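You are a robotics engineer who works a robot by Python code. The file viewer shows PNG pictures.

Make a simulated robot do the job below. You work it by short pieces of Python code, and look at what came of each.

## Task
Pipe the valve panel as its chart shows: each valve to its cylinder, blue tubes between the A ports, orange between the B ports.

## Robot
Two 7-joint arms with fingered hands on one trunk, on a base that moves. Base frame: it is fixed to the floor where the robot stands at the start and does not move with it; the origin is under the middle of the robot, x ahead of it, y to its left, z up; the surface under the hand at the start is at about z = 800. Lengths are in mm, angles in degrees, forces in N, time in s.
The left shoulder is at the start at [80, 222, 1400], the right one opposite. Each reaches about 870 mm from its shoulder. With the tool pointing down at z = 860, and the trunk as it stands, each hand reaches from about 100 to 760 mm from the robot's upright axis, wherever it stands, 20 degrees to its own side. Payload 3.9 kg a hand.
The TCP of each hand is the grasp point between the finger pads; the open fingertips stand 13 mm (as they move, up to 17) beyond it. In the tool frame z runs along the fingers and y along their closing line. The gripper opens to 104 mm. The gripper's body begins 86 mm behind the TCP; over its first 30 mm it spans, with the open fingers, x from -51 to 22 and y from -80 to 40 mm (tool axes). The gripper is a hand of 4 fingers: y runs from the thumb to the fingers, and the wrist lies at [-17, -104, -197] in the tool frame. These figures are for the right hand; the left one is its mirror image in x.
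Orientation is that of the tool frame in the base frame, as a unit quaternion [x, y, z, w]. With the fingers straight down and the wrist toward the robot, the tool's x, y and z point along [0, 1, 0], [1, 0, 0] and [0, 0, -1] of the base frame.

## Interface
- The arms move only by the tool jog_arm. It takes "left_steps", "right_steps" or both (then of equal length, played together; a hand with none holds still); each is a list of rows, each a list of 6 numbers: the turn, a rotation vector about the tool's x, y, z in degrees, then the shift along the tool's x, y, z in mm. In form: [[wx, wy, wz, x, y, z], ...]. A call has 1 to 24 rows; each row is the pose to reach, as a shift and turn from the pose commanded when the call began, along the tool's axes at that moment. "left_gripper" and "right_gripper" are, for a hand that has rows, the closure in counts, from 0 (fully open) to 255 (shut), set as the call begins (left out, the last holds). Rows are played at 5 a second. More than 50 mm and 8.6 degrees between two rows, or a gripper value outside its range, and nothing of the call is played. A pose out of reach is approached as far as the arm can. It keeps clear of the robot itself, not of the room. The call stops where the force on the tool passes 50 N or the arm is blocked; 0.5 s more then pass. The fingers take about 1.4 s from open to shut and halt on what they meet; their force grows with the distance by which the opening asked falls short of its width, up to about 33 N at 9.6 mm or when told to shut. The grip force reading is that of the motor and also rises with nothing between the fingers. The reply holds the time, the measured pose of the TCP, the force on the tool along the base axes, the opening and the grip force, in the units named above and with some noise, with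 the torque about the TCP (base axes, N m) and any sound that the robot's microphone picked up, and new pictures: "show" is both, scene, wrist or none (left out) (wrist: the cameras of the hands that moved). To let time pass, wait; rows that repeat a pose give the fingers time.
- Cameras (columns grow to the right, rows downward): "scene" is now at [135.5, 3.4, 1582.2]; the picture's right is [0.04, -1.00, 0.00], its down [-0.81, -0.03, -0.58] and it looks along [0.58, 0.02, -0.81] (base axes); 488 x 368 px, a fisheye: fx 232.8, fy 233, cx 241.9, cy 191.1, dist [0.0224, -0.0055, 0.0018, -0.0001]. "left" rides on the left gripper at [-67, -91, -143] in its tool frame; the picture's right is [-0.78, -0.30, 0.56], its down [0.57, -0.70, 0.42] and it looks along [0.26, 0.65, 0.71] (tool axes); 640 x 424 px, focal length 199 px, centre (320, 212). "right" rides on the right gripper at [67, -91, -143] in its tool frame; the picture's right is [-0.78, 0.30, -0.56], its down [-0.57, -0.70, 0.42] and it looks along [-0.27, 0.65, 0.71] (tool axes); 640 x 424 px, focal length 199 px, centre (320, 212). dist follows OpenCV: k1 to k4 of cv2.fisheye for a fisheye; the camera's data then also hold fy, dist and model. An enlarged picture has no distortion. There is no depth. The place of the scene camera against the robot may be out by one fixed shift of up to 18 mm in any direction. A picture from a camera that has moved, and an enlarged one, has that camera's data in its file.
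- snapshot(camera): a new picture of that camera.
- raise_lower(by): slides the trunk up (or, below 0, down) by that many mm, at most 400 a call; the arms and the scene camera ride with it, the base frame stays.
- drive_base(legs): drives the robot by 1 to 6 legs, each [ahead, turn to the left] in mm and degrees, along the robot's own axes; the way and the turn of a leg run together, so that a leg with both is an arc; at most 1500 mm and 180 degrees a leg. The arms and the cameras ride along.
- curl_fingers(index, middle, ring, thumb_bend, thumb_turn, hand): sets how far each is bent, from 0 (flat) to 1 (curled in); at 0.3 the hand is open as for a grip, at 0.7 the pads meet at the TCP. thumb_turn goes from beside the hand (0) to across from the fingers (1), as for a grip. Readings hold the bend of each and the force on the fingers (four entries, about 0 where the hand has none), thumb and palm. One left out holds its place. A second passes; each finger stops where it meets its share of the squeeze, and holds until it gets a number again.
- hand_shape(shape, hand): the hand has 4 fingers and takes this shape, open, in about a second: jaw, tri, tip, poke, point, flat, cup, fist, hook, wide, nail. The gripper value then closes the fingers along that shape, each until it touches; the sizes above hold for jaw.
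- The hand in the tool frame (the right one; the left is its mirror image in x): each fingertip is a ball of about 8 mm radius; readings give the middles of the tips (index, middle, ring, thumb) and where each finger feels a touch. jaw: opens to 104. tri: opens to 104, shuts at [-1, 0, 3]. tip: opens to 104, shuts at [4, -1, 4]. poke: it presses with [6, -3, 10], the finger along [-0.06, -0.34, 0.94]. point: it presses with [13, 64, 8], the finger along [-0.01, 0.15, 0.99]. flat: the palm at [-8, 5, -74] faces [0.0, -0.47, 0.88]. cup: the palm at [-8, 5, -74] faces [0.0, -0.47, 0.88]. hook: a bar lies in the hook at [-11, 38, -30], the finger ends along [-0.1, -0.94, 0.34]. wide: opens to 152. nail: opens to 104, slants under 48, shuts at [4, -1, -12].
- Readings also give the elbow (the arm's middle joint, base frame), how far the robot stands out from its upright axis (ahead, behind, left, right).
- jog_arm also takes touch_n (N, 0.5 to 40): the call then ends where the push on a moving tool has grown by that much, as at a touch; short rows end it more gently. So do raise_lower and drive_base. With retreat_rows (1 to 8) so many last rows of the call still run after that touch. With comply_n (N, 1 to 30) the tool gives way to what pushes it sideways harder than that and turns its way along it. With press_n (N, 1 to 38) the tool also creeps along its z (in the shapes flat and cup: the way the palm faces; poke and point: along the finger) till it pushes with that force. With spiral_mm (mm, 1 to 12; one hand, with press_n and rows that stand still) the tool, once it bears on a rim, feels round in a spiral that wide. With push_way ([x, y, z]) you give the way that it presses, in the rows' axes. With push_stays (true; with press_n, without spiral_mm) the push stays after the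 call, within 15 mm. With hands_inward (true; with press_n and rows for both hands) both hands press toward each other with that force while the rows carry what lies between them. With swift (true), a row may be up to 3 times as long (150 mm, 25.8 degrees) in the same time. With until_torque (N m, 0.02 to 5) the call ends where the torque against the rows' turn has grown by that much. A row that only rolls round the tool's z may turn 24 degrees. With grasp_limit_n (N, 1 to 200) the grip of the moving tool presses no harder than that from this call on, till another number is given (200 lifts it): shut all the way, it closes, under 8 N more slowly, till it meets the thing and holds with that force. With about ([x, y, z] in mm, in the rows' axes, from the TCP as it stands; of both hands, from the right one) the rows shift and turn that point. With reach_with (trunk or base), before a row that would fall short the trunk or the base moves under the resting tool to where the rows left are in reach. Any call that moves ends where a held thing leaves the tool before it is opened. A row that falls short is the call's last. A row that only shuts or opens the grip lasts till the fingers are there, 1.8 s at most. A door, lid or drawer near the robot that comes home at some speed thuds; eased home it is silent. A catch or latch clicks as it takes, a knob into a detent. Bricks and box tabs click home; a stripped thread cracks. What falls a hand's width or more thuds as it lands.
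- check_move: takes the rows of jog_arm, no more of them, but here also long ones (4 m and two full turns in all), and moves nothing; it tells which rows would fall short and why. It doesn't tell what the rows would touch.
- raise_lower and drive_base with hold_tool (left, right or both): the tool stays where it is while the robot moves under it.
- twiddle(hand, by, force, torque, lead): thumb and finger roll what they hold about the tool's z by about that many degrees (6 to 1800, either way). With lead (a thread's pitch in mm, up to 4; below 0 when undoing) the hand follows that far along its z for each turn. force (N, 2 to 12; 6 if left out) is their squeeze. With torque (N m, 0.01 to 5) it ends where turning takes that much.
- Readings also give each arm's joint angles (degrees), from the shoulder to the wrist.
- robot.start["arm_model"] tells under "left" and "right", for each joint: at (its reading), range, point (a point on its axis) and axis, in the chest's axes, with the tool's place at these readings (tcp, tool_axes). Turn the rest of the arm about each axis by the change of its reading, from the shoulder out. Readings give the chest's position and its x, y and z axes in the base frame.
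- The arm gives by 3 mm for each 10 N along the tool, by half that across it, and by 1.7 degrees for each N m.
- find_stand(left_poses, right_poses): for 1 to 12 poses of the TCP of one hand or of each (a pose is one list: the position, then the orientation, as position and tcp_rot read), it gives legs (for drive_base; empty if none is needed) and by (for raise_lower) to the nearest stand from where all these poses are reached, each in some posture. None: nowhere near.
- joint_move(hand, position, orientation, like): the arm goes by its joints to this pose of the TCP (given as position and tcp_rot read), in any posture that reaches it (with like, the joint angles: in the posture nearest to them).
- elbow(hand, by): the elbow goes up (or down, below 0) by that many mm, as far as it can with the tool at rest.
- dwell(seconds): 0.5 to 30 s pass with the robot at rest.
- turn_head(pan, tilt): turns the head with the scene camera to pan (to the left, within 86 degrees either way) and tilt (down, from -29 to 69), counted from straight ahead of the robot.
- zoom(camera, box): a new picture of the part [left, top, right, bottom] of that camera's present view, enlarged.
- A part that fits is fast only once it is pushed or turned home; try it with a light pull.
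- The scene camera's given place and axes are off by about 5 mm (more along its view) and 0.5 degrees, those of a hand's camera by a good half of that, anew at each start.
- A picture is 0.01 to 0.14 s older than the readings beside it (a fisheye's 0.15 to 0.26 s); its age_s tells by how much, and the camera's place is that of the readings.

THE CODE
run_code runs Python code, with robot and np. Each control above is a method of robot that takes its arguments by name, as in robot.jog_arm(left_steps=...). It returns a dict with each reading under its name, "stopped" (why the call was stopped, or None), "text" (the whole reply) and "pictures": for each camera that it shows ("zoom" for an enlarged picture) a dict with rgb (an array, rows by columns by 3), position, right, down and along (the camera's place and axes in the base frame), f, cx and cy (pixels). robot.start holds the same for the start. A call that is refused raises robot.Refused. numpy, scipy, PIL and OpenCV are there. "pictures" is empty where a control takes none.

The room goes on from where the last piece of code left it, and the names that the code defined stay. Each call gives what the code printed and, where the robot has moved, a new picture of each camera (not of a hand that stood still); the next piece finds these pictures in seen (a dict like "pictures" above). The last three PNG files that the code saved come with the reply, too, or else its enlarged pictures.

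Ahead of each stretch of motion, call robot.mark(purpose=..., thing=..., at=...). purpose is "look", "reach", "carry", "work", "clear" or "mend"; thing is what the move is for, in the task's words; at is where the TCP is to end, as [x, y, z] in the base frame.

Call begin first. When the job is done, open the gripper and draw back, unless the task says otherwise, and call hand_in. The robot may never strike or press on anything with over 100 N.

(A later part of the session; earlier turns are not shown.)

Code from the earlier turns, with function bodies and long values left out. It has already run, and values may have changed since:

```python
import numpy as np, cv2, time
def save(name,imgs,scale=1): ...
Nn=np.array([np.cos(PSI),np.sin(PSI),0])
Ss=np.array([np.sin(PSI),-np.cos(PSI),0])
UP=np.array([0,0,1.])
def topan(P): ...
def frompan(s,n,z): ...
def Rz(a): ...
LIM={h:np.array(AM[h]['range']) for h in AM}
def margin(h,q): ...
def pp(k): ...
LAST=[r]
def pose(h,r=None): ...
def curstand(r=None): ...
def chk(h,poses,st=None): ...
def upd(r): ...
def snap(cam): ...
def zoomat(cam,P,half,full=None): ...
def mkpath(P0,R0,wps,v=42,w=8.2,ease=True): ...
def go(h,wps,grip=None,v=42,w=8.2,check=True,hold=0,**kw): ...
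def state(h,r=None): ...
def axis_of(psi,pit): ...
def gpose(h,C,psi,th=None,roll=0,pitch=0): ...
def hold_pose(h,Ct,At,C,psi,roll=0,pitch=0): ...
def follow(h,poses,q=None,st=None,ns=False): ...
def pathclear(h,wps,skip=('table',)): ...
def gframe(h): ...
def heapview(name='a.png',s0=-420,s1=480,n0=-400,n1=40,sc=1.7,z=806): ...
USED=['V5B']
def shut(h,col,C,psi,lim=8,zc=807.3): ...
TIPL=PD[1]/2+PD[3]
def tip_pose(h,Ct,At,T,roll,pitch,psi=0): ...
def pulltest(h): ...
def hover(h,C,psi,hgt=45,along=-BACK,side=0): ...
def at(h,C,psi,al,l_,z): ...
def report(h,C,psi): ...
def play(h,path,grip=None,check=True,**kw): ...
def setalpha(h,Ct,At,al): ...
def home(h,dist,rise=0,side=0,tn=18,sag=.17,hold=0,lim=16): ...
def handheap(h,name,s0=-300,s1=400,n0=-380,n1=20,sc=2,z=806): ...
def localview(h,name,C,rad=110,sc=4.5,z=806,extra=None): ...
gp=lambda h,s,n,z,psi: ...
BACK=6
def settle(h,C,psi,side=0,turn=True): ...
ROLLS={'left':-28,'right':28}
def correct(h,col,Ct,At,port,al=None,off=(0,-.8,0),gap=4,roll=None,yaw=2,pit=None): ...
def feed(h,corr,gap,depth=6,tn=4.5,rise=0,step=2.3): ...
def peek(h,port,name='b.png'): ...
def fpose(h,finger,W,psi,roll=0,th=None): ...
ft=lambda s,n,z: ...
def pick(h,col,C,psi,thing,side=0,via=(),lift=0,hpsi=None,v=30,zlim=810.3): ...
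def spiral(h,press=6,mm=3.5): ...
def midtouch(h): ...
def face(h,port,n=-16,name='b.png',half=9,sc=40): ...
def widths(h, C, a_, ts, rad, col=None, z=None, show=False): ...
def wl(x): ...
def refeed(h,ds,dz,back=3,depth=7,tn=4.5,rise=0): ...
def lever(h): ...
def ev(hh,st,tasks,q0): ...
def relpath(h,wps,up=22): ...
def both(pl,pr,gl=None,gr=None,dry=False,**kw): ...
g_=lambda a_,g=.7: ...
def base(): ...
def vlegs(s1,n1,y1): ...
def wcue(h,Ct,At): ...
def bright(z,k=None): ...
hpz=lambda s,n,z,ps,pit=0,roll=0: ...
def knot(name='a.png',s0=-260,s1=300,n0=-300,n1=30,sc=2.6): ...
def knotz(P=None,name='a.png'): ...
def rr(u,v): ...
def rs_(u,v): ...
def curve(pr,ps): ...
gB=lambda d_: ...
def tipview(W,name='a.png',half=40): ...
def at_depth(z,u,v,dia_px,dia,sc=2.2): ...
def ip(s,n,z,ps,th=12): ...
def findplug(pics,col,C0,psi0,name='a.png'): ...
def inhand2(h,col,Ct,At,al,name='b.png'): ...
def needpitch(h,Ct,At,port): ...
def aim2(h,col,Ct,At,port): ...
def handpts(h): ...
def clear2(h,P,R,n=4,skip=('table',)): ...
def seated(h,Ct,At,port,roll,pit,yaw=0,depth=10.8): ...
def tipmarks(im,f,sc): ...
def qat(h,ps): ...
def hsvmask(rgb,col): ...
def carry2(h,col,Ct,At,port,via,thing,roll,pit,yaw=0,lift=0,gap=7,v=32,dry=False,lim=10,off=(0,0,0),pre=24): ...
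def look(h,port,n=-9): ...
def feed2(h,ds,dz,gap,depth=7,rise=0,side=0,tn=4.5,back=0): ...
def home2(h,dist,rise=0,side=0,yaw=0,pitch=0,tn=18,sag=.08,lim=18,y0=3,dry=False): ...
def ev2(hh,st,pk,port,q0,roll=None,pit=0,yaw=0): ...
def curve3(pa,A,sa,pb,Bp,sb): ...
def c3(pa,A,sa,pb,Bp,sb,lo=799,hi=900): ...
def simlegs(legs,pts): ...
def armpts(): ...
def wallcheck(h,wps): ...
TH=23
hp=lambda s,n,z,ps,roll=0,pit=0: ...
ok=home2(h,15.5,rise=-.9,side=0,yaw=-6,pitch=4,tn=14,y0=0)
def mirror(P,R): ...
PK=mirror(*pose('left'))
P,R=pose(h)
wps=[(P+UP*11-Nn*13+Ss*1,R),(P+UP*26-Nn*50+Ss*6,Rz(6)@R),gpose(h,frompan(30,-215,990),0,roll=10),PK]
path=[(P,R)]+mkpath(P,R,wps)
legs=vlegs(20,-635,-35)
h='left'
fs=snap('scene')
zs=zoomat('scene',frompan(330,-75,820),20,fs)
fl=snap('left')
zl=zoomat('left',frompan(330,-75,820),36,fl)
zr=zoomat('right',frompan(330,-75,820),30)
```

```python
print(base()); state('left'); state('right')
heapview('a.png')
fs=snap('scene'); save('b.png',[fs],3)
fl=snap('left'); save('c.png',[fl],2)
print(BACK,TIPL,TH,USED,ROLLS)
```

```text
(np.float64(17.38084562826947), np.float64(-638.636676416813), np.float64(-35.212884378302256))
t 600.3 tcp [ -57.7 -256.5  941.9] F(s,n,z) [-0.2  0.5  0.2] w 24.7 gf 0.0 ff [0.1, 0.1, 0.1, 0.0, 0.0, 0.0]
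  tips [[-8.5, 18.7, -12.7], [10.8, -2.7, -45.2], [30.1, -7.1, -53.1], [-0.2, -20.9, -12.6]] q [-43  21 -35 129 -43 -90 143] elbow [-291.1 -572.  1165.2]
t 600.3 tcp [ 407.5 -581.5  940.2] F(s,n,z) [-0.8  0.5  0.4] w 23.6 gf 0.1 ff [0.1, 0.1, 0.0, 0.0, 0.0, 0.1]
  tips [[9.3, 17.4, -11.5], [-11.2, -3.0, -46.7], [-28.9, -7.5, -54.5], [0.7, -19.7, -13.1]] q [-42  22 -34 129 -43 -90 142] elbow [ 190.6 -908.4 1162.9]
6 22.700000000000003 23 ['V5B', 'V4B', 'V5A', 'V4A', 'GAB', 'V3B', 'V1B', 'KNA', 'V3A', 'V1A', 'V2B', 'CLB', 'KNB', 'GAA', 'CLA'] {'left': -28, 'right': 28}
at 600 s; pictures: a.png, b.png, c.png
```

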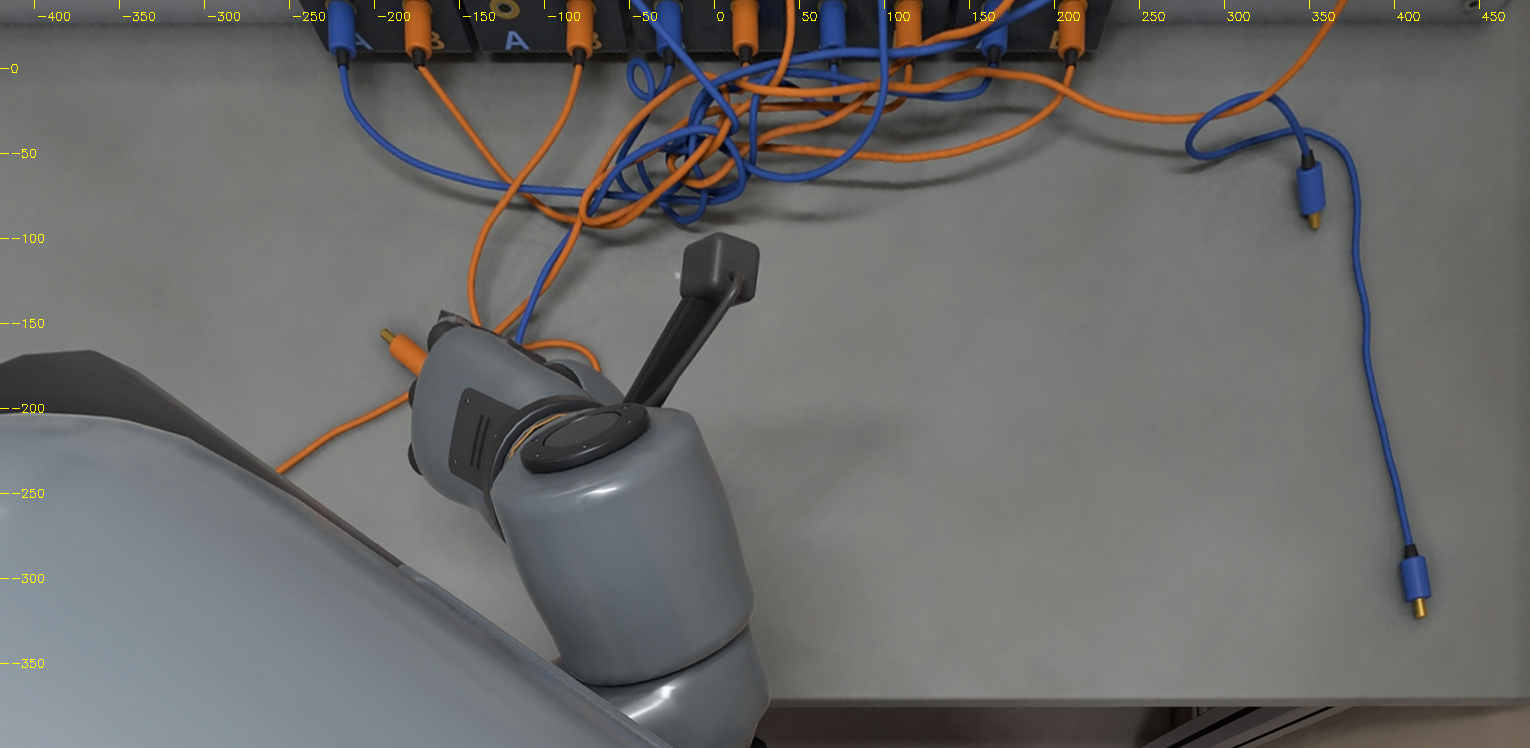

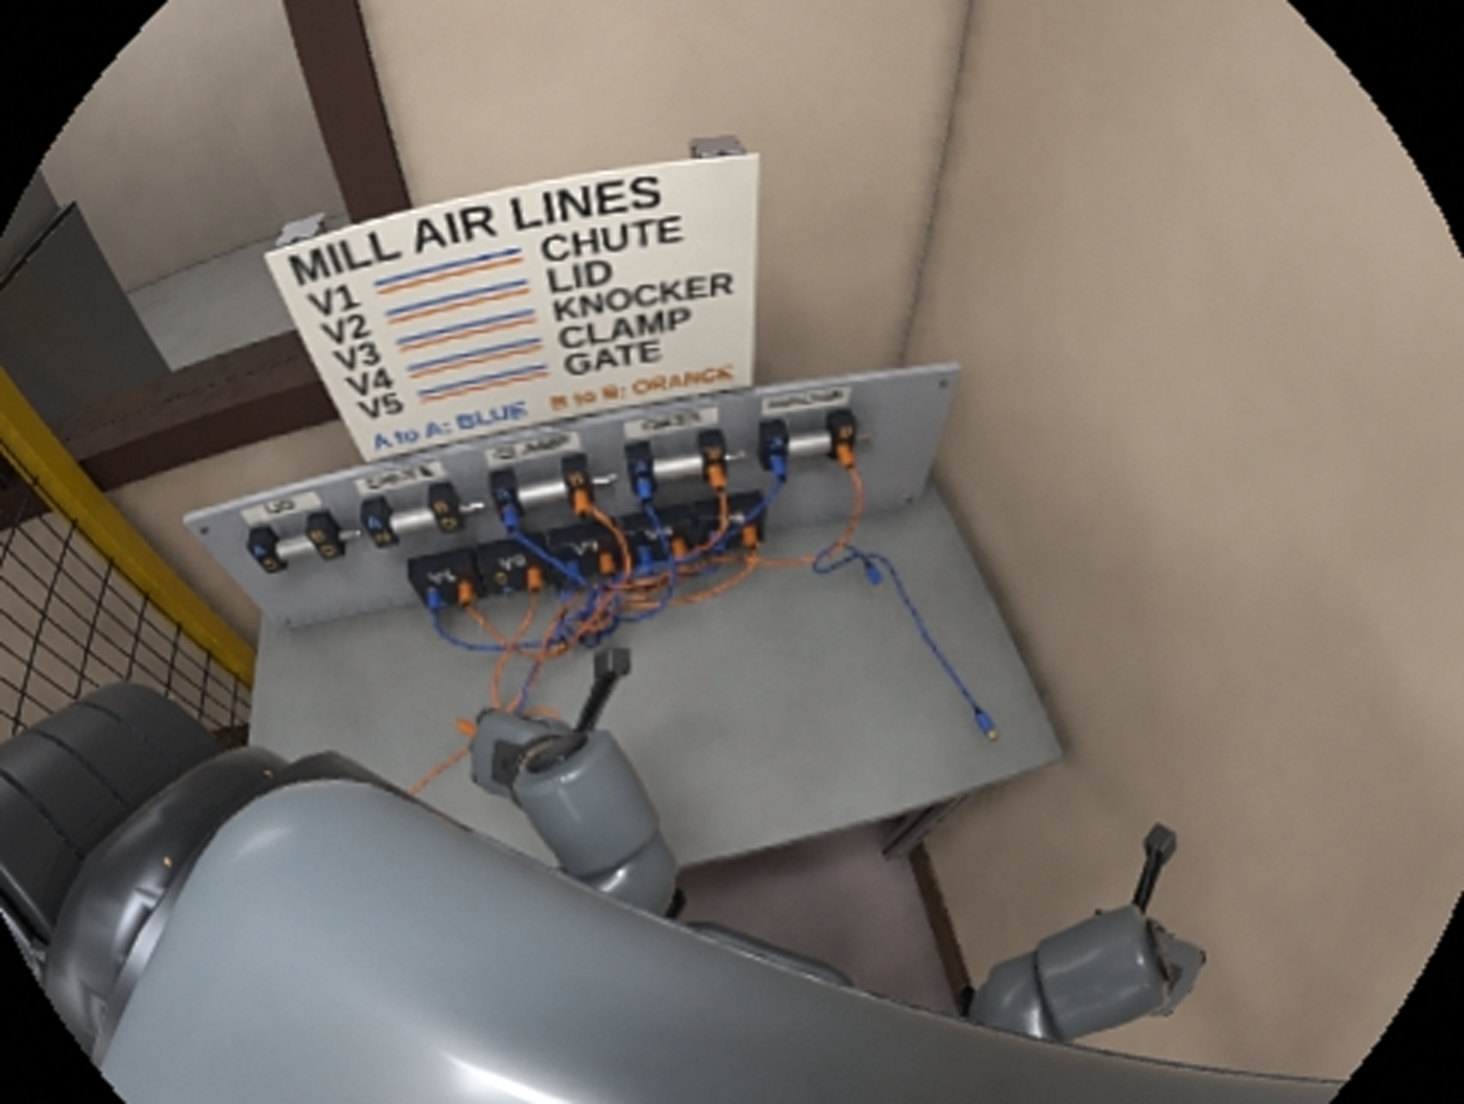

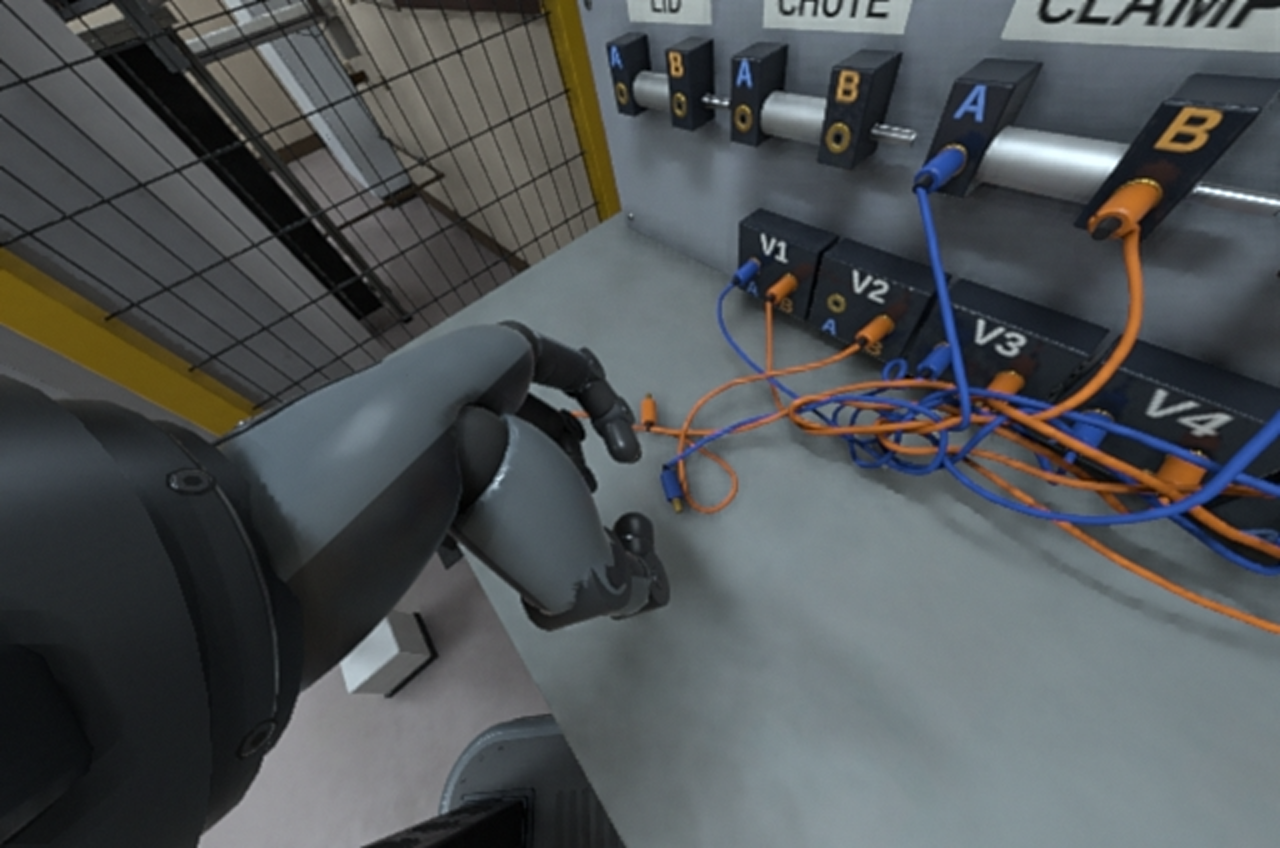

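```python
print(handpts('left'))
z=zoomat('scene',frompan(325,-55,815),30); save('a.png',[g_(z['rgb'])],2)
```

```text
{'cam': (array([ -71.5,  -96. , -149. ]), 14), 'brk': (array([ -45,  -92, -150]), 9), 'wrist': (array([  17, -104, -197]), 58), 'flange': (array([  17,  -75, -157]), 45), 'palm': (array([  10,  -20, -105]), 30), 'thb': (array([ -5, -45, -80]), 22), 'thip': (array([  1, -36, -16]), 11), 'thmid': (array([ -1, -42, -40]), 12), 'ixmcp': (array([-12,  38, -68]), 13), 'ixpip': (array([-12,  42, -32]), 10), 'ixdip': (array([-10,  25, -16]), 9), 'ixmid': (array([-11,  34, -24]), 9.5), 'ring': (array([ 34,  33, -32]), 10), 'rmcp': (array([ 38,  35, -72]), 13)}
at 600 s; pictures: a.png
```

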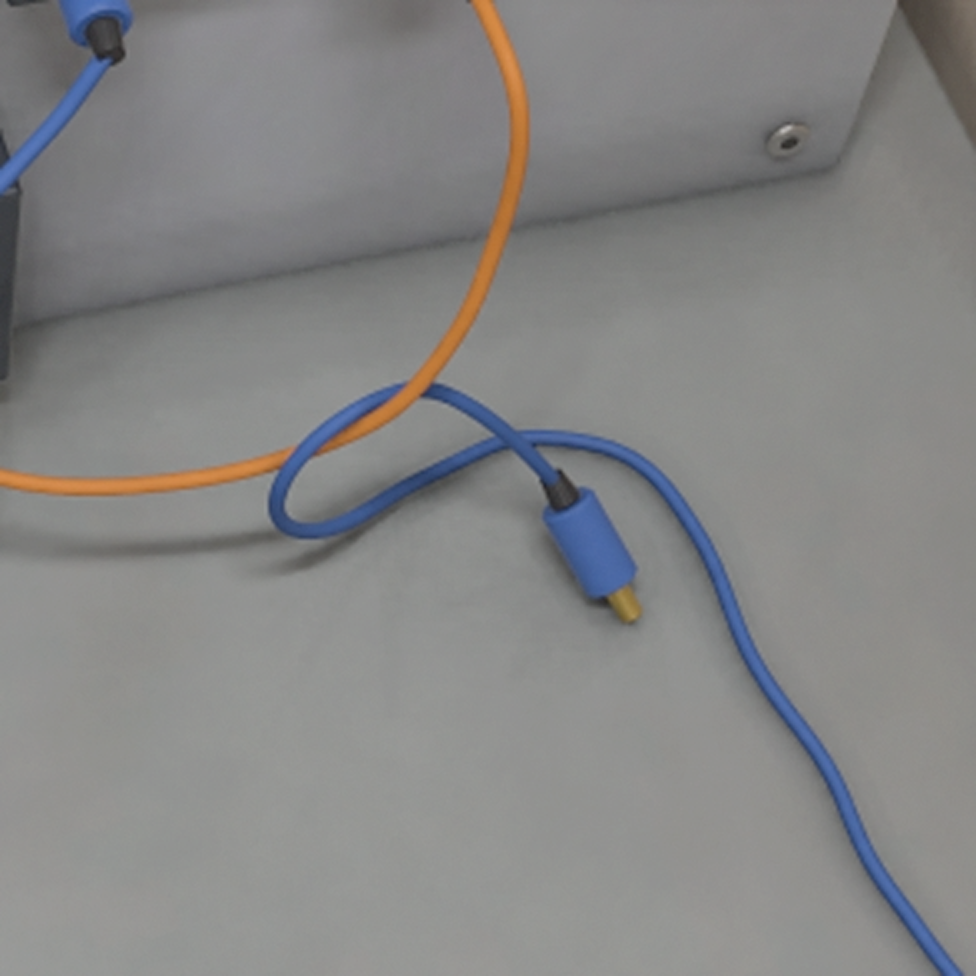

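```python
h='left'
C,psi=findplug([zoomat('scene',frompan(412,-300,807),20)],'B',frompan(412,-300,807),-177)
P,R=pose(h); F_,c_=gframe(h); Rg=R@F_; a_=-Rg[:,0]; print('present hand psi',np.degrees(np.arctan2(-a_@Ss,a_@Nn)))
wps=[gp(h,150,-290,930,-95),hover(h,C,psi,50),at(h,C,psi,-6,-5,826)]
wallcheck(h,wps); print(pathclear(h,wps))
res_=follow(h,mkpath(P,R,wps))
print(np.array([q for q,_ in res_]).round().astype(int)[::3], LIM[h].round().tolist())
# V2A clearance table
for back in (7,8.5):
    Pg,Rg=gpose(h,frompan(0,-200-back,807),0); Ct0=Rg.T@(frompan(0,-200,807)-Pg); At0=Rg.T@Nn
    for roll in(-12,-16,-20,-24):
        for pit,yaw in((4,4),(6,8),(8,8),(8,12)):
            print(back,roll,pit,yaw,clear2(h,*seated(h,Ct0,At0,'V2A',roll,pit,yaw),3))
```

```text
plug [ 411.8 -300.7  807. ] -170.1 5.1
present hand psi -37.73649578593952
err 0.0 elbow max s -24.0 end [ -24. -284. 1155.] wrist [ 287. -253.  995.] q [ 38.  13. -77.  64.  37. -26.  49.] ok
(58.3, 'ixpip', 'wall')
[[-41  22 -37 128 -44 -89 141]
 [-33  26 -47 124 -44 -83 130]
 [-21  27 -53 119 -38 -75 116]
 [ -7  28 -57 112 -24 -64 100]
 [ 10  26 -62 101  -5 -52  82]
 [ 31  21 -71  82  24 -36  60]] [[-66.0, 170.0], [-23.0, 147.0], [-147.0, 147.0], [2.0, 144.0], [-164.0, 164.0], [-115.0, 115.0], [-172.0, 172.0]]
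7 -12 4 4 [(-4.5, 'ixpip', 'V1B'), (-3.3, 'thip', 'V2B'), (-2.1, 'ixmid', 'V1B')]
7 -12 6 8 [(-3.0, 'thip', 'V2B'), (-1.9, 'ixpip', 'V1B'), (-0.2, 'ixmid', 'V1B')]
7 -12 8 8 [(-3.0, 'thip', 'V2B'), (-1.9, 'ixpip', 'V1B'), (-0.2, 'ixmid', 'V1B')]
7 -12 8 12 [(-2.6, 'thip', 'V2B'), (-0.4, 'thip', 'valves'), (1.2, 'ixmid', 'V1B')]
7 -16 4 4 [(-6.6, 'ixpip', 'V1B'), (-2.3, 'ixmid', 'V1B'), (-1.0, 'thip', 'V2B')]
7 -16 6 8 [(-3.4, 'ixpip', 'V1B'), (-0.8, 'thip', 'V2B'), (-0.4, 'ixmid', 'V1B')]
7 -16 8 8 [(-3.3, 'ixpip', 'V1B'), (-0.8, 'thip', 'V2B'), (-0.4, 'ixmid', 'V1B')]
7 -16 8 12 [(-0.5, 'thip', 'V2B'), (-0.1, 'ixpip', 'V1B'), (0.0, 'thip', 'valves')]
7 -20 4 4 [(-7.1, 'ixpip', 'V1B'), (-2.2, 'ixmid', 'V1B'), (1.3, 'thip', 'V2B')]
7 -20 6 8 [(-3.9, 'ixpip', 'V1B'), (0.1, 'ixmid', 'V1B'), (1.6, 'thip', 'V2B')]
7 -20 8 8 [(-3.9, 'ixpip', 'V1B'), (0.2, 'ixmid', 'V1B'), (1.5, 'thip', 'V2B')]
7 -20 8 12 [(-0.7, 'ixpip', 'V1B'), (0.6, 'thip', 'valves'), (1.4, 'ixmid', 'V1B')]
7 -24 4 4 [(-7.3, 'ixpip', 'V1B'), (-1.5, 'ixmid', 'V1B'), (3.7, 'thip', 'V2B')]
7 -24 6 8 [(-4.0, 'ixpip', 'V1B'), (0.8, 'ixmid', 'V1B'), (2.5, 'thip', 'valves')]
7 -24 8 8 [(-4.1, 'ixpip', 'V1B'), (0.7, 'ixmid', 'V1B'), (3.1, 'thip', 'valves')]
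7 -24 8 12 [(-0.8, 'ixpip', 'V1B'), (1.1, 'thip', 'valves'), (2.4, 'ixmid', 'V1B')]
8.5 -12 4 4 [(-3.5, 'ixpip', 'V1B'), (-3.4, 'thip', 'V2B'), (-0.9, 'ixmid', 'V1B')]
8.5 -12 6 8 [(-3.2, 'thip', 'V2B'), (-0.6, 'ixpip', 'V1B'), (0.2, 'ixmid', 'V1B')]
8.5 -12 8 8 [(-3.3, 'thip', 'V2B'), (-0.7, 'ixpip', 'V1B'), (0.2, 'ixmid', 'V1B')]
8.5 -12 8 12 [(-3.0, 'thip', 'V2B'), (1.0, 'thip', 'valves'), (2.0, 'ixmid', 'V1B')]
8.5 -16 4 4 [(-5.2, 'ixpip', 'V1B'), (-1.2, 'thip', 'V2B'), (-1.1, 'ixmid', 'V1B')]
8.5 -16 6 8 [(-1.9, 'ixpip', 'V1B'), (-1.0, 'thip', 'V2B'), (-0.0, 'ixmid', 'V1B')]
8.5 -16 8 8 [(-1.9, 'ixpip', 'V1B'), (-1.0, 'thip', 'V2B'), (0.0, 'ixmid', 'V1B')]
8.5 -16 8 12 [(-0.8, 'thip', 'V2B'), (1.4, 'ixpip', 'V1B'), (1.5, 'thip', 'valves')]
8.5 -20 4 4 [(-5.6, 'ixpip', 'V1B'), (-0.9, 'ixmid', 'V1B'), (1.2, 'thip', 'V2B')]
8.5 -20 6 8 [(-2.4, 'ixpip', 'V1B'), (0.5, 'ixmid', 'V1B'), (1.3, 'thip', 'V2B')]
8.5 -20 8 8 [(-2.4, 'ixpip', 'V1B'), (0.6, 'ixmid', 'V1B'), (1.3, 'thip', 'V2B')]
8.5 -20 8 12 [(0.8, 'ixpip', 'V1B'), (1.5, 'thip', 'V2B'), (2.0, 'thip', 'valves')]
8.5 -24 4 4 [(-5.8, 'ixpip', 'V1B'), (-0.3, 'ixmid', 'V1B'), (3.6, 'thip', 'V2B')]
8.5 -24 6 8 [(-2.5, 'ixpip', 'V1B'), (1.6, 'ixmid', 'V1B'), (3.7, 'thip', 'V2B')]
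8.5 -24 8 8 [(-2.6, 'ixpip', 'V1B'), (1.7, 'ixmid', 'V1B'), (3.6, 'thip', 'V2B')]
8.5 -24 8 12 [(0.7, 'ixpip', 'V1B'), (2.5, 'thip', 'valves'), (3.1, 'ixmid', 'V1B')]
at 600 s; pictures: scene, a.png
```

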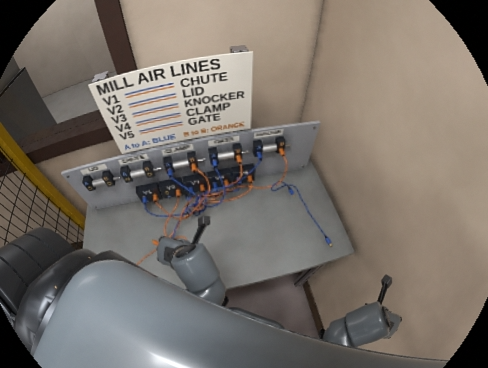

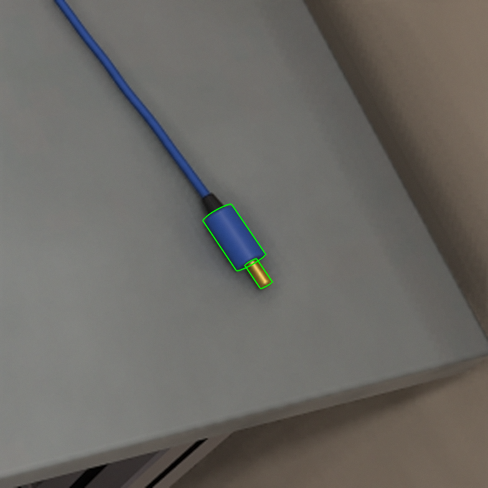

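```python
robot.mark(purpose='reach',thing='blue tube (plug for V2 A)',at=gpose(h,C,psi)[0].tolist())
wps=[gp(h,150,-295,925,-95),hover(h,C,psi,55),at(h,C,psi,-7,-3,826)]
r=go(h,wps,grip=200); state(h)
C,psi=findplug([zoomat(h,C,40)],'B',C,psi); report(h,C,psi)
```

```text
t 604.6 tcp [ 411.  -295.3  812.9] F(s,n,z) [ 0.6 -0.9  0.6] w 22.2 gf 0.1 ff [0.1, 0.0, 0.1, 0.1, 0.0, 0.0]
  tips [[-9.2, 18.1, -11.8], [11.0, -3.1, -46.5], [30.1, -7.1, -53.1], [-0.6, -20.3, -13.0]] q [ 38  12 -77  63  38 -26  48] elbow [ -19.3 -283.7 1157. ]
  | left joints allow a turn about the tool's z of: [10.0, -60.0]
plug [ 412.1 -301.6  807. ] -170.1 11.3
tips z [825.9 826.7] lat [ 19.5 -19.8] along [-7.9 -5.6] None [0.1, 0.0, 0.1, 0.1, 0.0, 0.0]
at 605 s; pictures: scene, left, a.png
```

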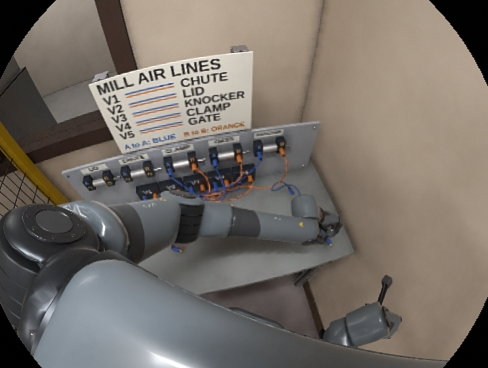

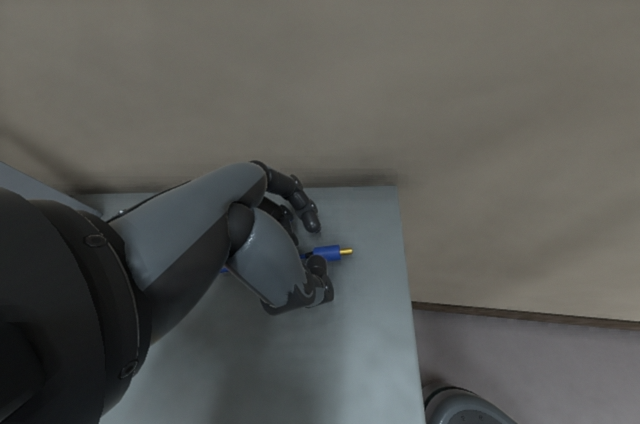

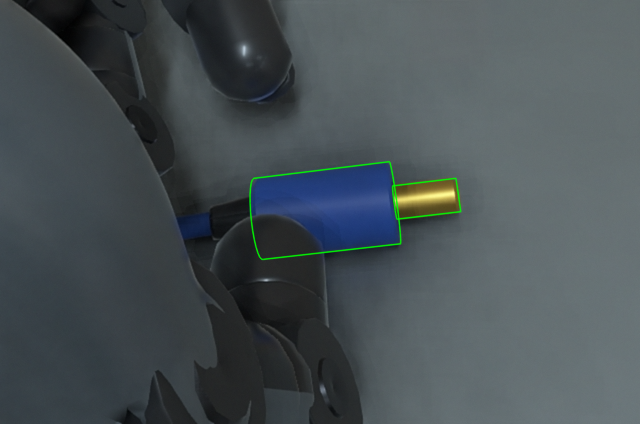

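```python
z_=settle(h,C,psi,side=0)
print(z_)
if z_<810.6:
    Ct,At,C,psi=shut(h,'B',C,psi)
    print('pinch at',(midtouch(h)-C)@axis_of(psi,0))
```

```text
STOPPED: stopped in row 7 (left hand): the force on the tool changed by as much as was asked; the commanded pose now lies on the row's line, as far along as the tool got
tips z [808.7 810.6] lat [ 18.2 -21.4] along [-8.3 -6.5] [None, None, None, [395.1, -294.7, 800.1]] [0.1, 0.0, 0.0, 0.0, 0.7, 0.0]
809.62946183677
t 607.8 tcp [ 408.7 -295.8  795.2] F(s,n,z) [ 0.1 -0.1  2.5] w 10.8 gf 7.9 ff [4.5, 0.1, 0.0, 0.0, 7.0, 0.0]
  tips [[-7.7, 9.4, -12.6], [11.7, -2.5, -49.0], [29.7, -6.6, -56.8], [-0.4, -15.5, -15.5]] q [ 38  10 -77  57  38 -24  46] elbow [ -10.5 -297.4 1151. ]
  | left joints allow a turn about the tool's z of: [10.0, -50.0]
[[413.5, -294.3, 809.7], None, None, [399.2, -294.6, 807.2]]
plug [ 408.6 -304.2  807.3] -168.1 17.6
[-11.4  -4.8  -8. ] [-0.89, -0.241, 0.387]
pinch at -9.993092912405855
at 608 s; pictures: scene, left, b.png
```

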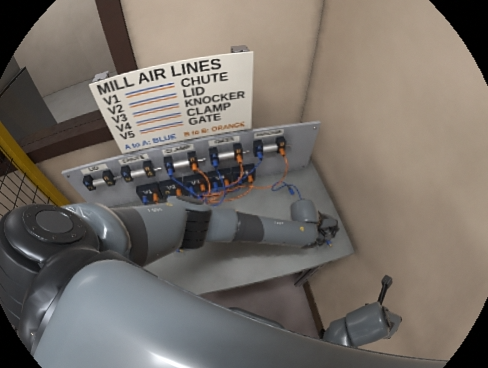

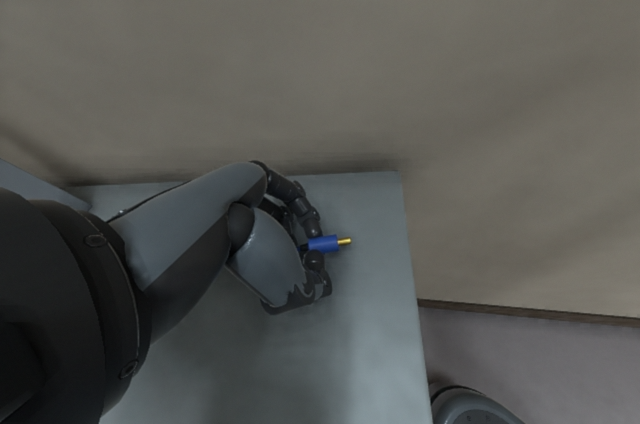

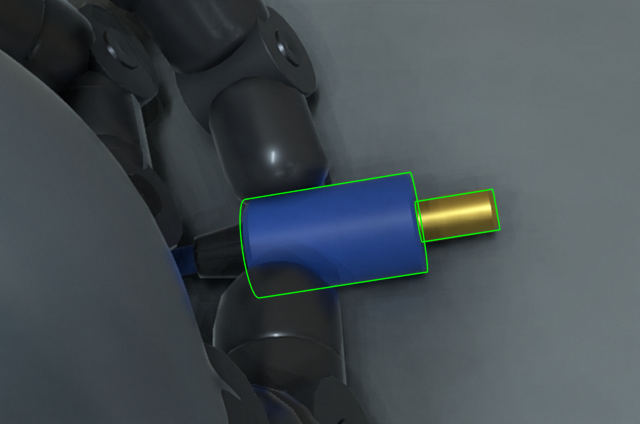

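```python
hp=lambda s,n,z,ps,ro=0,pi=0: hold_pose(h,Ct,At,frompan(s,n,z),ps,ro,pi)
P,R=pose(h); HK=frompan(310,-58,830)
for top in [(150,-375,1170,-110,0,0),(150,-375,1170,-110,15,0),(130,-385,1150,-110,20,0),(100,-400,1130,-100,10,0),(170,-370,1190,-120,25,0)]:
    wps=[(P+UP*22,R),hp(310,-340,940,-148,top[4]*.4),hp(*top),hp(10,-290,1050,-50,top[4]*.2-5),hp(-95,-130,900,-5,-16,3),tip_pose(h,Ct,At,pp('V2A')-Nn*7,-20,5,3)]
    path=mkpath(P,R,wps); res_=follow(h,path,ns=True)
    print(top,'dist',np.linalg.norm(frompan(*top[:3])-HK).round(),len(path),'err',max(e for _,e in res_).round(1),'margin',min(margin(h,q) for q,_ in res_))
    print(chk(h,path[::-1][::int(np.ceil(len(path)/24))][::-1]))
```

```text
(150, -375, 1170, -110, 0, 0) dist 492.0 29 err 117.8 margin 0.0
left hand would fall short: row 6, 7, 8, 9, 10, 11, 12, 13, 14, 15 (row 6: the arm would meet the robot's body; short by 71.0 mm and 9.0 degrees; another posture of the arm reaches the last pose; with reach_with the robot looks for a place from which the rows are in reach)
(150, -375, 1170, -110, 15, 0) dist 492.0 29 err 87.8 margin 0.0
left hand would fall short: row 5, 6, 7, 8, 9, 10, 11, 12 (row 5: the arm would meet the robot's body; short by 5.0 mm and 1.0 degrees; another posture of the arm reaches the last pose; with reach_with the robot looks for a place from which the rows are in reach)
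(130, -385, 1150, -110, 20, 0) dist 492.0 29 err 77.2 margin 0.0
left hand would fall short: row 5, 6, 7, 8, 9, 10, 11, 12 (row 5: the arm would meet the robot's body; short by 4.0 mm and 0.0 degrees; another posture of the arm reaches the last pose; with reach_with the robot looks for a place from which the rows are in reach)
(100, -400, 1130, -100, 10, 0) dist 501.0 28 err 79.0 margin 0.0
left hand would fall short: row 5, 6, 7, 8, 9, 10, 11 (row 5: the arm would meet the robot's body; short by 50.0 mm and 7.0 degrees; another posture of the arm reaches the last pose; with reach_with the robot looks for a place from which the rows are in reach)
(170, -370, 1190, -120, 25, 0) dist 497.0 30 err 113.8 margin 0.0
left hand would fall short: row 5, 6, 7, 8, 9, 10, 11, 12 (row 5: the arm would meet the robot's body; short by 43.0 mm and 4.0 degrees; another posture of the arm reaches the last pose; with reach_with the robot looks for a place from which the rows are in reach)
at 608 s; pictures: scene
```

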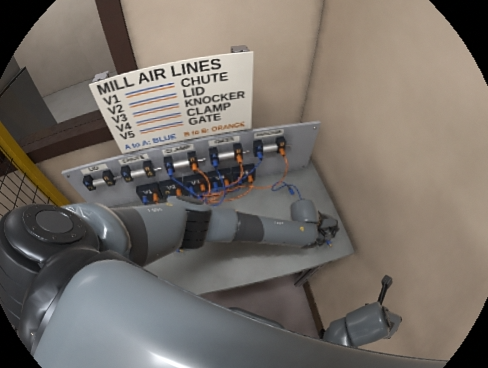

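```python
def endpos(s,n,z):
    H=z-807; L=492; D=np.sqrt(max(L*L-H*H,0))*(1-.25*(H/L)**2); v_=np.array([310-s,-58-n]); d=np.linalg.norm(v_)
    return (np.array([s,n])+v_/d*min(D,d)).round(), round(d-D)
for top in [(-150,-370,900,-90),(-180,-380,900,-80),(-130,-380,1000,-80),(-150,-380,1000,-70),(-100,-350,1050,-80),(-60,-330,1120,-70),(400,-420,1200,-170),(380,-420,1230,-170),(420,-440,1150,-170),(-200,-400,880,-80)]:
  for ro in(0,20,40):
    mid=(np.array([408,-304,830,-168])+np.array(top))/2; mid[2]=830+(top[2]-830)*.35; mid[1]=max(mid[1],-320) if top[0]<300 else mid[1]
    wps=[(P+UP*22,R),hp(*mid,ro*.4),hp(*top,ro)]
    path=mkpath(P,R,wps); c_=chk(h,path[::-1][::int(np.ceil(len(path)/24))][::-1])
    print(top,ro,endpos(*top[:3]),len(path),c_[:150].replace('left hand would fall short: ',''))
    if c_=='ok': break
```

```text
(-150, -370, 900, -90) 0 (array([ 246., -101.]), 77) 16 ok
(-180, -380, 900, -80) 0 (array([ 220., -117.]), 108) 17 row 17 (row 17: joint 1, 7 at its end (1 is at the shoulder); short by 18.0 mm and 3.0 degrees; another posture of the arm
(-180, -380, 900, -80) 20 (array([ 220., -117.]), 108) 17 row 16, 17 (row 16: joint 7 at its end (1 is at the shoulder); short by 33.0 mm and 5.0 degrees; another posture of the ar
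(-180, -380, 900, -80) 40 (array([ 220., -117.]), 108) 17 row 15, 16, 17 (row 15: joint 7 at its end (1 is at the shoulder); short by 22.0 mm and 4.0 degrees; another posture of th
(-130, -380, 1000, -80) 0 (array([ 221., -123.]), 110) 16 row 16 (row 16: joint 1, 4, 7 at its end (1 is at the shoulder); short by 9.0 mm and 1.0 degrees; another posture of the a
(-130, -380, 1000, -80) 20 (array([ 221., -123.]), 110) 16 ok
(-150, -380, 1000, -70) 0 (array([ 206., -130.]), 126) 17 row 16, 17 (row 16: joint 1, 7 at its end (1 is at the shoulder); short by 5.0 mm and 1.0 degrees; another posture of the 
(-150, -380, 1000, -70) 20 (array([ 206., -130.]), 126) 17 ok
(-100, -350, 1050, -80) 0 (array([ 227., -117.]), 102) 16 row 14, 15, 16 (row 14: joint 1, 4 at its end (1 is at the shoulder); short by 30.0 mm and 4.0 degrees; the last pose is i
(-100, -350, 1050, -80) 20 (array([ 227., -117.]), 102) 16 ok
(-60, -330, 1120, -70) 0 (array([ 215., -128.]), 118) 16 row 12, 13, 14, 15, 16 (row 12: the arm would meet the robot's body; short by 19.0 mm and 3.0 degrees; the last pose is in
(-60, -330, 1120, -70) 20 (array([ 215., -128.]), 118) 16 row 12, 13, 14, 15, 16 (row 12: the arm would meet the robot's body; short by 6.0 mm and 1.0 degrees; the last pose is in 
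(-60, -330, 1120, -70) 40 (array([ 215., -128.]), 118) 16 row 15, 16 (row 15: the arm would meet the robot's body; short by 29.0 mm and 5.0 degrees; the last pose is in reach with 
(400, -420, 1200, -170) 0 (array([ 340., -179.]), 124) 11 ok
(380, -420, 1230, -170) 0 (array([ 341., -219.]), 164) 12 ok
(420, -440, 1150, -170) 0 (array([ 334., -142.]), 88) 10 ok
(-200, -400, 880, -80) 0 (array([ 202., -131.]), 130) 18 row 17, 18 (row 17: joint 1, 7 at its end (1 is at the shoulder); short by 18.0 mm and 2.0 degrees; another posture of the
(-200, -400, 880, -80) 20 (array([ 202., -131.]), 130) 18 row 16, 17, 18 (row 16: joint 7 at its end (1 is at the shoulder); short by 19.0 mm and 3.0 degrees; another posture of th
(-200, -400, 880, -80) 40 (array([ 202., -131.]), 130) 18 row 15, 16, 17, 18 (row 15: joint 7 at its end (1 is at the shoulder); short by 20.0 mm and 3.0 degrees; another posture o
at 608 s; pictures: scene
```

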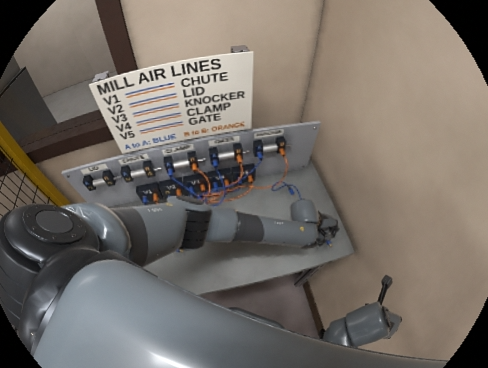

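```python
P,R=pose(h)
w1=[(P+UP*16,R),hp(300,-325,848,-168),hp(10,-358,862,-160)]; w2=[hp(-165,-380,885,-145)]
path=mkpath(P,R,w1+w2); c_=chk(h,path[::-1][::int(np.ceil(len(path)/24))][::-1]); print(c_,endpos(-165,-380,885))
if c_=='ok':
    robot.mark(purpose='carry',thing='blue tube: draw its far end free, on the way to V2 A',at=w2[-1][0].tolist())
    r=go(h,w1,grip=255,v=38,grasp_limit_n=11); state(h)
    if not r['stopped'] and np.linalg.norm(r['left_ft_force'])<3:
        r=go(h,w2,v=20,touch_n=3.2,check=False); state(h)
    z=zoomat('scene',frompan(250,-110,815),50); z2=zoomat(h,pose(h)[0]+pose(h)[1]@Ct,40); save('a.png',[g_(z['rgb']),g_(z2['rgb'])],1.4)
```

```text
left hand would fall short: row 15, 16 (row 15: joint 1 at its end (1 is at the shoulder); short by 5.0 mm and 0.0 degrees; another posture of the arm reaches the last pose; with reach_with the robot looks for a place from which the rows are in reach) (array([ 235., -109.]), 91)
at 608 s; pictures: scene
```

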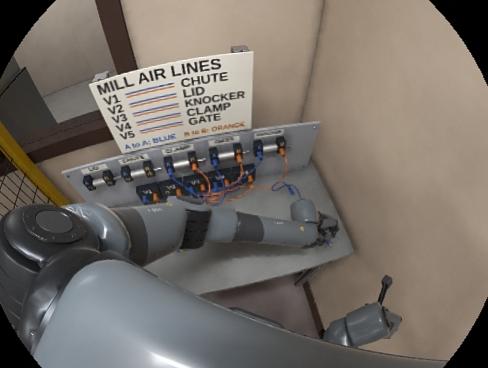

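```python
for top in [(-165,-370,885,-145,15),(-165,-380,900,-130,15),(-170,-380,900,-120,20),(-170,-365,890,-140,0),(-180,-370,900,-130,25),(-190,-350,890,-140,0),(-200,-340,890,-140,10)]:
    w2=[hp(*top)]
    path=mkpath(P,R,w1+w2+[hp(-150,-240,985,-65,top[4]*.3),hp(-112,-120,905,-8,-14,3),tip_pose(h,Ct,At,pp('V2A')-Nn*7,-20,5,3)]); c_=chk(h,path[::-1][::int(np.ceil(len(path)/24))][::-1]); print(top,c_[:140],endpos(*top[:3]))
```

```text
(-165, -370, 885, -145, 15) left hand would fall short: row 12, 13, 14, 15, 16, 17, 18 (row 12: joint 1, 4 at its end (1 is at the shoulder); short by 37.0 mm and 16.0  (array([ 238., -105.]), 86)
(-165, -380, 900, -130, 15) left hand would fall short: row 7, 11, 12, 13, 14, 15, 16, 17 (row 7: joint 1 at its end (1 is at the shoulder); short by 15.0 mm and 2.0 de (array([ 231., -111.]), 95)
(-170, -380, 900, -120, 20) left hand would fall short: row 7, 11, 12, 13, 14, 15, 16, 17 (row 7: joint 1 at its end (1 is at the shoulder); short by 16.0 mm and 3.0 de (array([ 228., -113.]), 99)
(-170, -365, 890, -140, 0) left hand would fall short: row 8, 9, 10, 11, 12, 13, 14, 15 (row 8: joint 1 at its end (1 is at the shoulder); short by 17.0 mm and 2.0 deg (array([ 236., -106.]), 88)
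(-180, -370, 900, -130, 25) left hand would fall short: row 12, 13, 14, 15, 16, 17, 18 (row 12: joint 1, 4 at its end (1 is at the shoulder); short by 28.0 mm and 10.0  (array([ 224., -113.]), 102)
(-190, -350, 890, -140, 0) left hand would fall short: row 11, 12, 13, 14, 15, 16, 17, 18 (row 11: the arm would meet the robot's body; short by 37.0 mm and 16.0 degre (array([ 226., -107.]), 98)
(-200, -340, 890, -140, 10) left hand would fall short: row 12, 13, 14, 15, 16, 17, 18 (row 12: joint 1, 4 at its end (1 is at the shoulder); short by 20.0 mm and 10.0  (array([ 221., -107.]), 101)
at 608 s; pictures: scene
```

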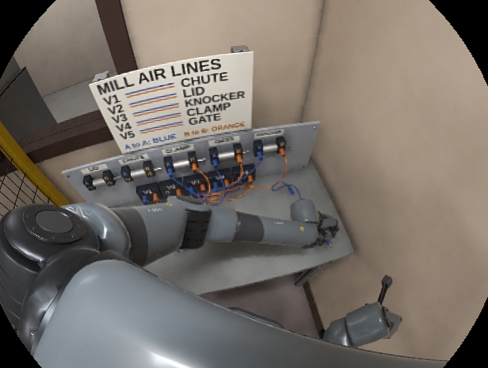

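```python
def test(wps,show=False):
    path=mkpath(*pose(h),wps); sub=path[::-1][::int(np.ceil(len(path)/24))][::-1]; c_=chk(h,sub)
    res_=follow(h,path,ns=True)
    if show:
        for (p_,R_),(q,e) in list(zip(path,res_))[::2]: print(topan(p_+R_@Ct).round(),q.round().astype(int),round(e,1))
    return len(path),min(margin(h,q) for q,_ in res_),c_[:170].replace('left hand would fall short: ','')
endp=tip_pose(h,Ct,At,pp('V2A')-Nn*7,-20,5,3)
for top,nx in [((-160,-355,860,-135,0),(-150,-230,900,-75,-5)),((-170,-345,850,-130,0),(-150,-220,900,-70,-5)),((-185,-330,850,-130,0),(-160,-210,900,-75,-5)),((-150,-365,860,-115,0),(-140,-230,900,-65,-5)),((-200,-310,860,-130,0),(-170,-200,900,-75,-5))]:
    print(top,endpos(*top[:3]),test([(P+UP*16,R),hp(300,-325,845,-168),hp(10,-350,850,-155),hp(*top),hp(*nx),hp(-115,-110,885,-10,-14,3),endp]))
print(test([(P+UP*16,R),hp(300,-325,845,-168),hp(10,-350,850,-155),hp(-170,-345,850,-130,0),hp(-150,-220,900,-70,-5),hp(-115,-110,885,-10,-14,3),endp],True))
```

```text
(-160, -355, 860, -135, 0) (array([252., -94.]), 68) (33, 0.0, "row 11, 12, 13, 14, 15, 16, 17 (row 11: the arm would meet the robot's body; short by 17.0 mm and 6.0 degrees; another posture of the arm reac")
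(-170, -345, 850, -130, 0) (array([250., -94.]), 70) (33, 0.0, "row 11, 12, 13, 14, 15, 16, 17 (row 11: the arm would meet the robot's body; short by 16.0 mm and 6.0 degrees; another posture of the arm reac")
(-185, -330, 850, -130, 0) (array([244., -94.]), 76) (33, 0.0, 'ok')
(-150, -365, 860, -115, 0) (array([256., -94.]), 65) (32, 0.0, 'row 8, 9, 10 (row 8: joint 1 at its end (1 is at the shoulder); short by 28.0 mm and 11.0 degrees; another posture of the arm reaches the last')
(-200, -310, 860, -130, 0) (array([237., -94.]), 81) (34, 0.0, 'ok')
[ 403. -305.  830.] [ 37  14 -76  66  34 -28  50] 0.0
[ 324. -321.  844.] [ 26  28 -73  88  24 -33  54] 0.0
[ 242. -332.  847.] [ 14  39 -70 102  15 -33  58] 0.0
[ 160. -342.  849.] [  1  49 -65 111   5 -29  61] 0.0
[  78. -348.  850.] [-14  58 -58 116  -4 -22  66] 0.0
[  -4. -350.  850.] [-33  62 -45 116 -13 -11  71] 0.0
[ -85. -349.  850.] [-52  57 -28 113 -18  -1  73] 0.0
[-165. -346.  850.] [-64  49 -16 108 -16   8  72] 0.0
[-167. -332.  856.] [-66  39 -12 111 -15   1  75] 26.0
[-162. -298.  874.] [-66  33  -9 118 -14 -11  81] 30.2
[-156. -255.  892.] [-65  26  -7 123 -13 -27  88] 0.0
[-150. -218.  900.] [-58  17  -5 125 -15 -42  93] 0.0
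[-141. -190.  899.] [-51  14  -6 123 -19 -54 107] 0.0
[-131. -166.  896.] [-43  12  -7 120 -21 -66 122] 0.0
[-120. -136.  890.] [-33  10  -6 115 -21 -77 134] 0.0
[-113.  -86.  877.] [-20   8  -1 105 -17 -83 144] 0.0
[-110.  -30.  853.] [ -9   6   6  91 -15 -80 148] 0.0
(33, 0.0, "row 11, 12, 13, 14, 15, 16, 17 (row 11: the arm would meet the robot's body; short by 16.0 mm and 6.0 degrees; another posture of the arm reac")
at 608 s; pictures: scene
```

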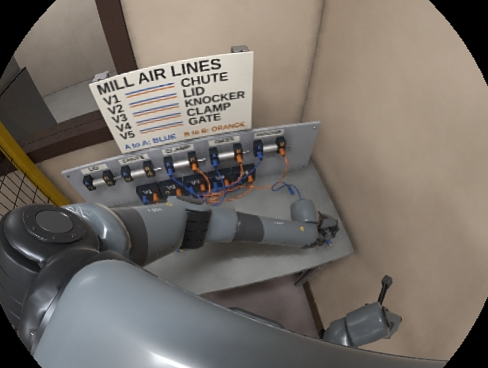

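```python
def handgap(path):
    o='right' if h=='left' else 'left'; Po,Ro=pose(o); B=[(Po+Ro@p,r_,k) for k,(p,r_) in handpts(o).items()]+[(Po,20,'tcp')]
    return min((round(np.linalg.norm(p_+R_@p-b)-r_-rb),k,kb) for p_,R_ in path for k,(p,r_) in list(handpts(h).items())+[('tcp',(np.zeros(3),25))] for b,rb,kb in B)
print({k:topan(pose('right')[0]+pose('right')[1]@p).round().tolist() for k,(p,r_) in handpts('right').items() if k in('cam','wrist')})
for top in [(400,-420,1190,-170,0,30),(390,-420,1170,-170,0,25),(370,-430,1160,-170,0,25),(340,-430,1160,-170,10,25),(400,-400,1200,-170,10,30)]:
    wps=[(P+UP*16,R),hp((408+top[0])/2,-365,1000,-169,0,top[5]*.6),hp(*top),hp(250,-300,1040,-130,0,10),hp(30,-245,930,-90),hp(-160,-215,905,-50,-5),hp(-120,-115,885,-10,-14,3),endp]
    print(top,endpos(*top[:3]),test(wps),handgap(mkpath(P,R,wps)),pathclear(h,wps[:-1]))
```

```text
{'cam': [356.0, -516.0, 1112.0], 'wrist': [277.0, -578.0, 1122.0]}
(400, -420, 1190, -170, 0, 30) (array([ 337., -166.]), 111) (36, 9.782961174186156, 'ok') (82, 'tcp', 'cam') (56.8, 'ixpip', 'wall')
(390, -420, 1170, -170, 0, 25) (array([ 328., -140.]), 84) (35, 9.678584210997272, 'ok') (74, 'tcp', 'cam') (56.8, 'ixpip', 'wall')
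(370, -430, 1160, -170, 0, 25) (array([ 322., -135.]), 78) (35, 9.443630169347706, 'ok') (57, 'tcp', 'cam') (56.8, 'ixpip', 'wall')
(340, -430, 1160, -170, 10, 25) (array([ 316., -132.]), 75) (35, 7.293980055099809, 'ok') (58, 'tcp', 'cam') (56.9, 'ixpip', 'wall')
(400, -400, 1200, -170, 10, 30) (array([ 337., -159.]), 105) (36, 9.460931993689783, 'ok') (98, 'tcp', 'cam') (56.8, 'ixpip', 'wall')
at 608 s; pictures: scene
```

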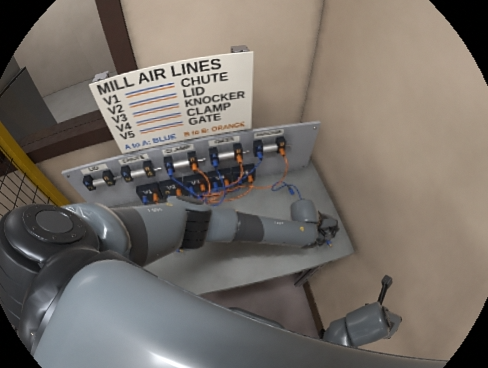

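```python
P,R=pose(h)
w1=[(P+UP*16,R),hp(405,-335,915,-169,0,10),hp(403,-365,1025,-169,0,22)]; w2=[hp(400,-415,1195,-170,0,30)]
robot.mark(purpose='carry',thing='blue tube: lift it off the orange one, on the way to V2 A',at=w2[-1][0].tolist())
r=go(h,w1,grip=255,v=34,grasp_limit_n=11); state(h)
if not r['stopped'] and np.linalg.norm(r['left_ft_force'])<3:
    r=go(h,w2,v=20,touch_n=3.5); state(h)
z=zoomat('scene',frompan(330,-120,815),45); z2=zoomat(h,pose(h)[0]+pose(h)[1]@Ct,40); save('a.png',[g_(z['rgb']),g_(z2['rgb'])],1.4)
```

```text
t 610.0 tcp [ 403.7 -361.2 1007.6] F(s,n,z) [ 0.4 -0.4 -0.8] w 6.5 gf 4.5 ff [4.7, 0.0, 0.0, 0.1, 4.7, 0.0]
  tips [[-7.8, 9.5, -11.6], [10.8, -3.4, -56.9], [29.4, -3.7, -63.1], [0.4, -14.1, -12.8]] q [ 41  29 -66 101  58 -41  55] elbow [ -76.  -224.7 1190. ]
  | left joints allow a turn about the tool's z of: [20.0, -140.0]
t 617.6 tcp [ 402.2 -414.5 1183.6] F(s,n,z) [-1.4 -0.2 -0.1] w 6.9 gf 4.7 ff [4.8, 0.0, 0.0, 0.1, 5.0, 0.1]
  tips [[-8.0, 8.1, -11.6], [10.8, -2.7, -55.9], [29.4, -3.7, -63.1], [0.4, -14.1, -12.8]] q [ 48  31 -56 120  63 -54  71] elbow [ -61.  -205.1 1225.1]
  | left joints allow a turn about the tool's z of: [200.0, -150.0]
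at 618 s; pictures: scene, left, a.png
```

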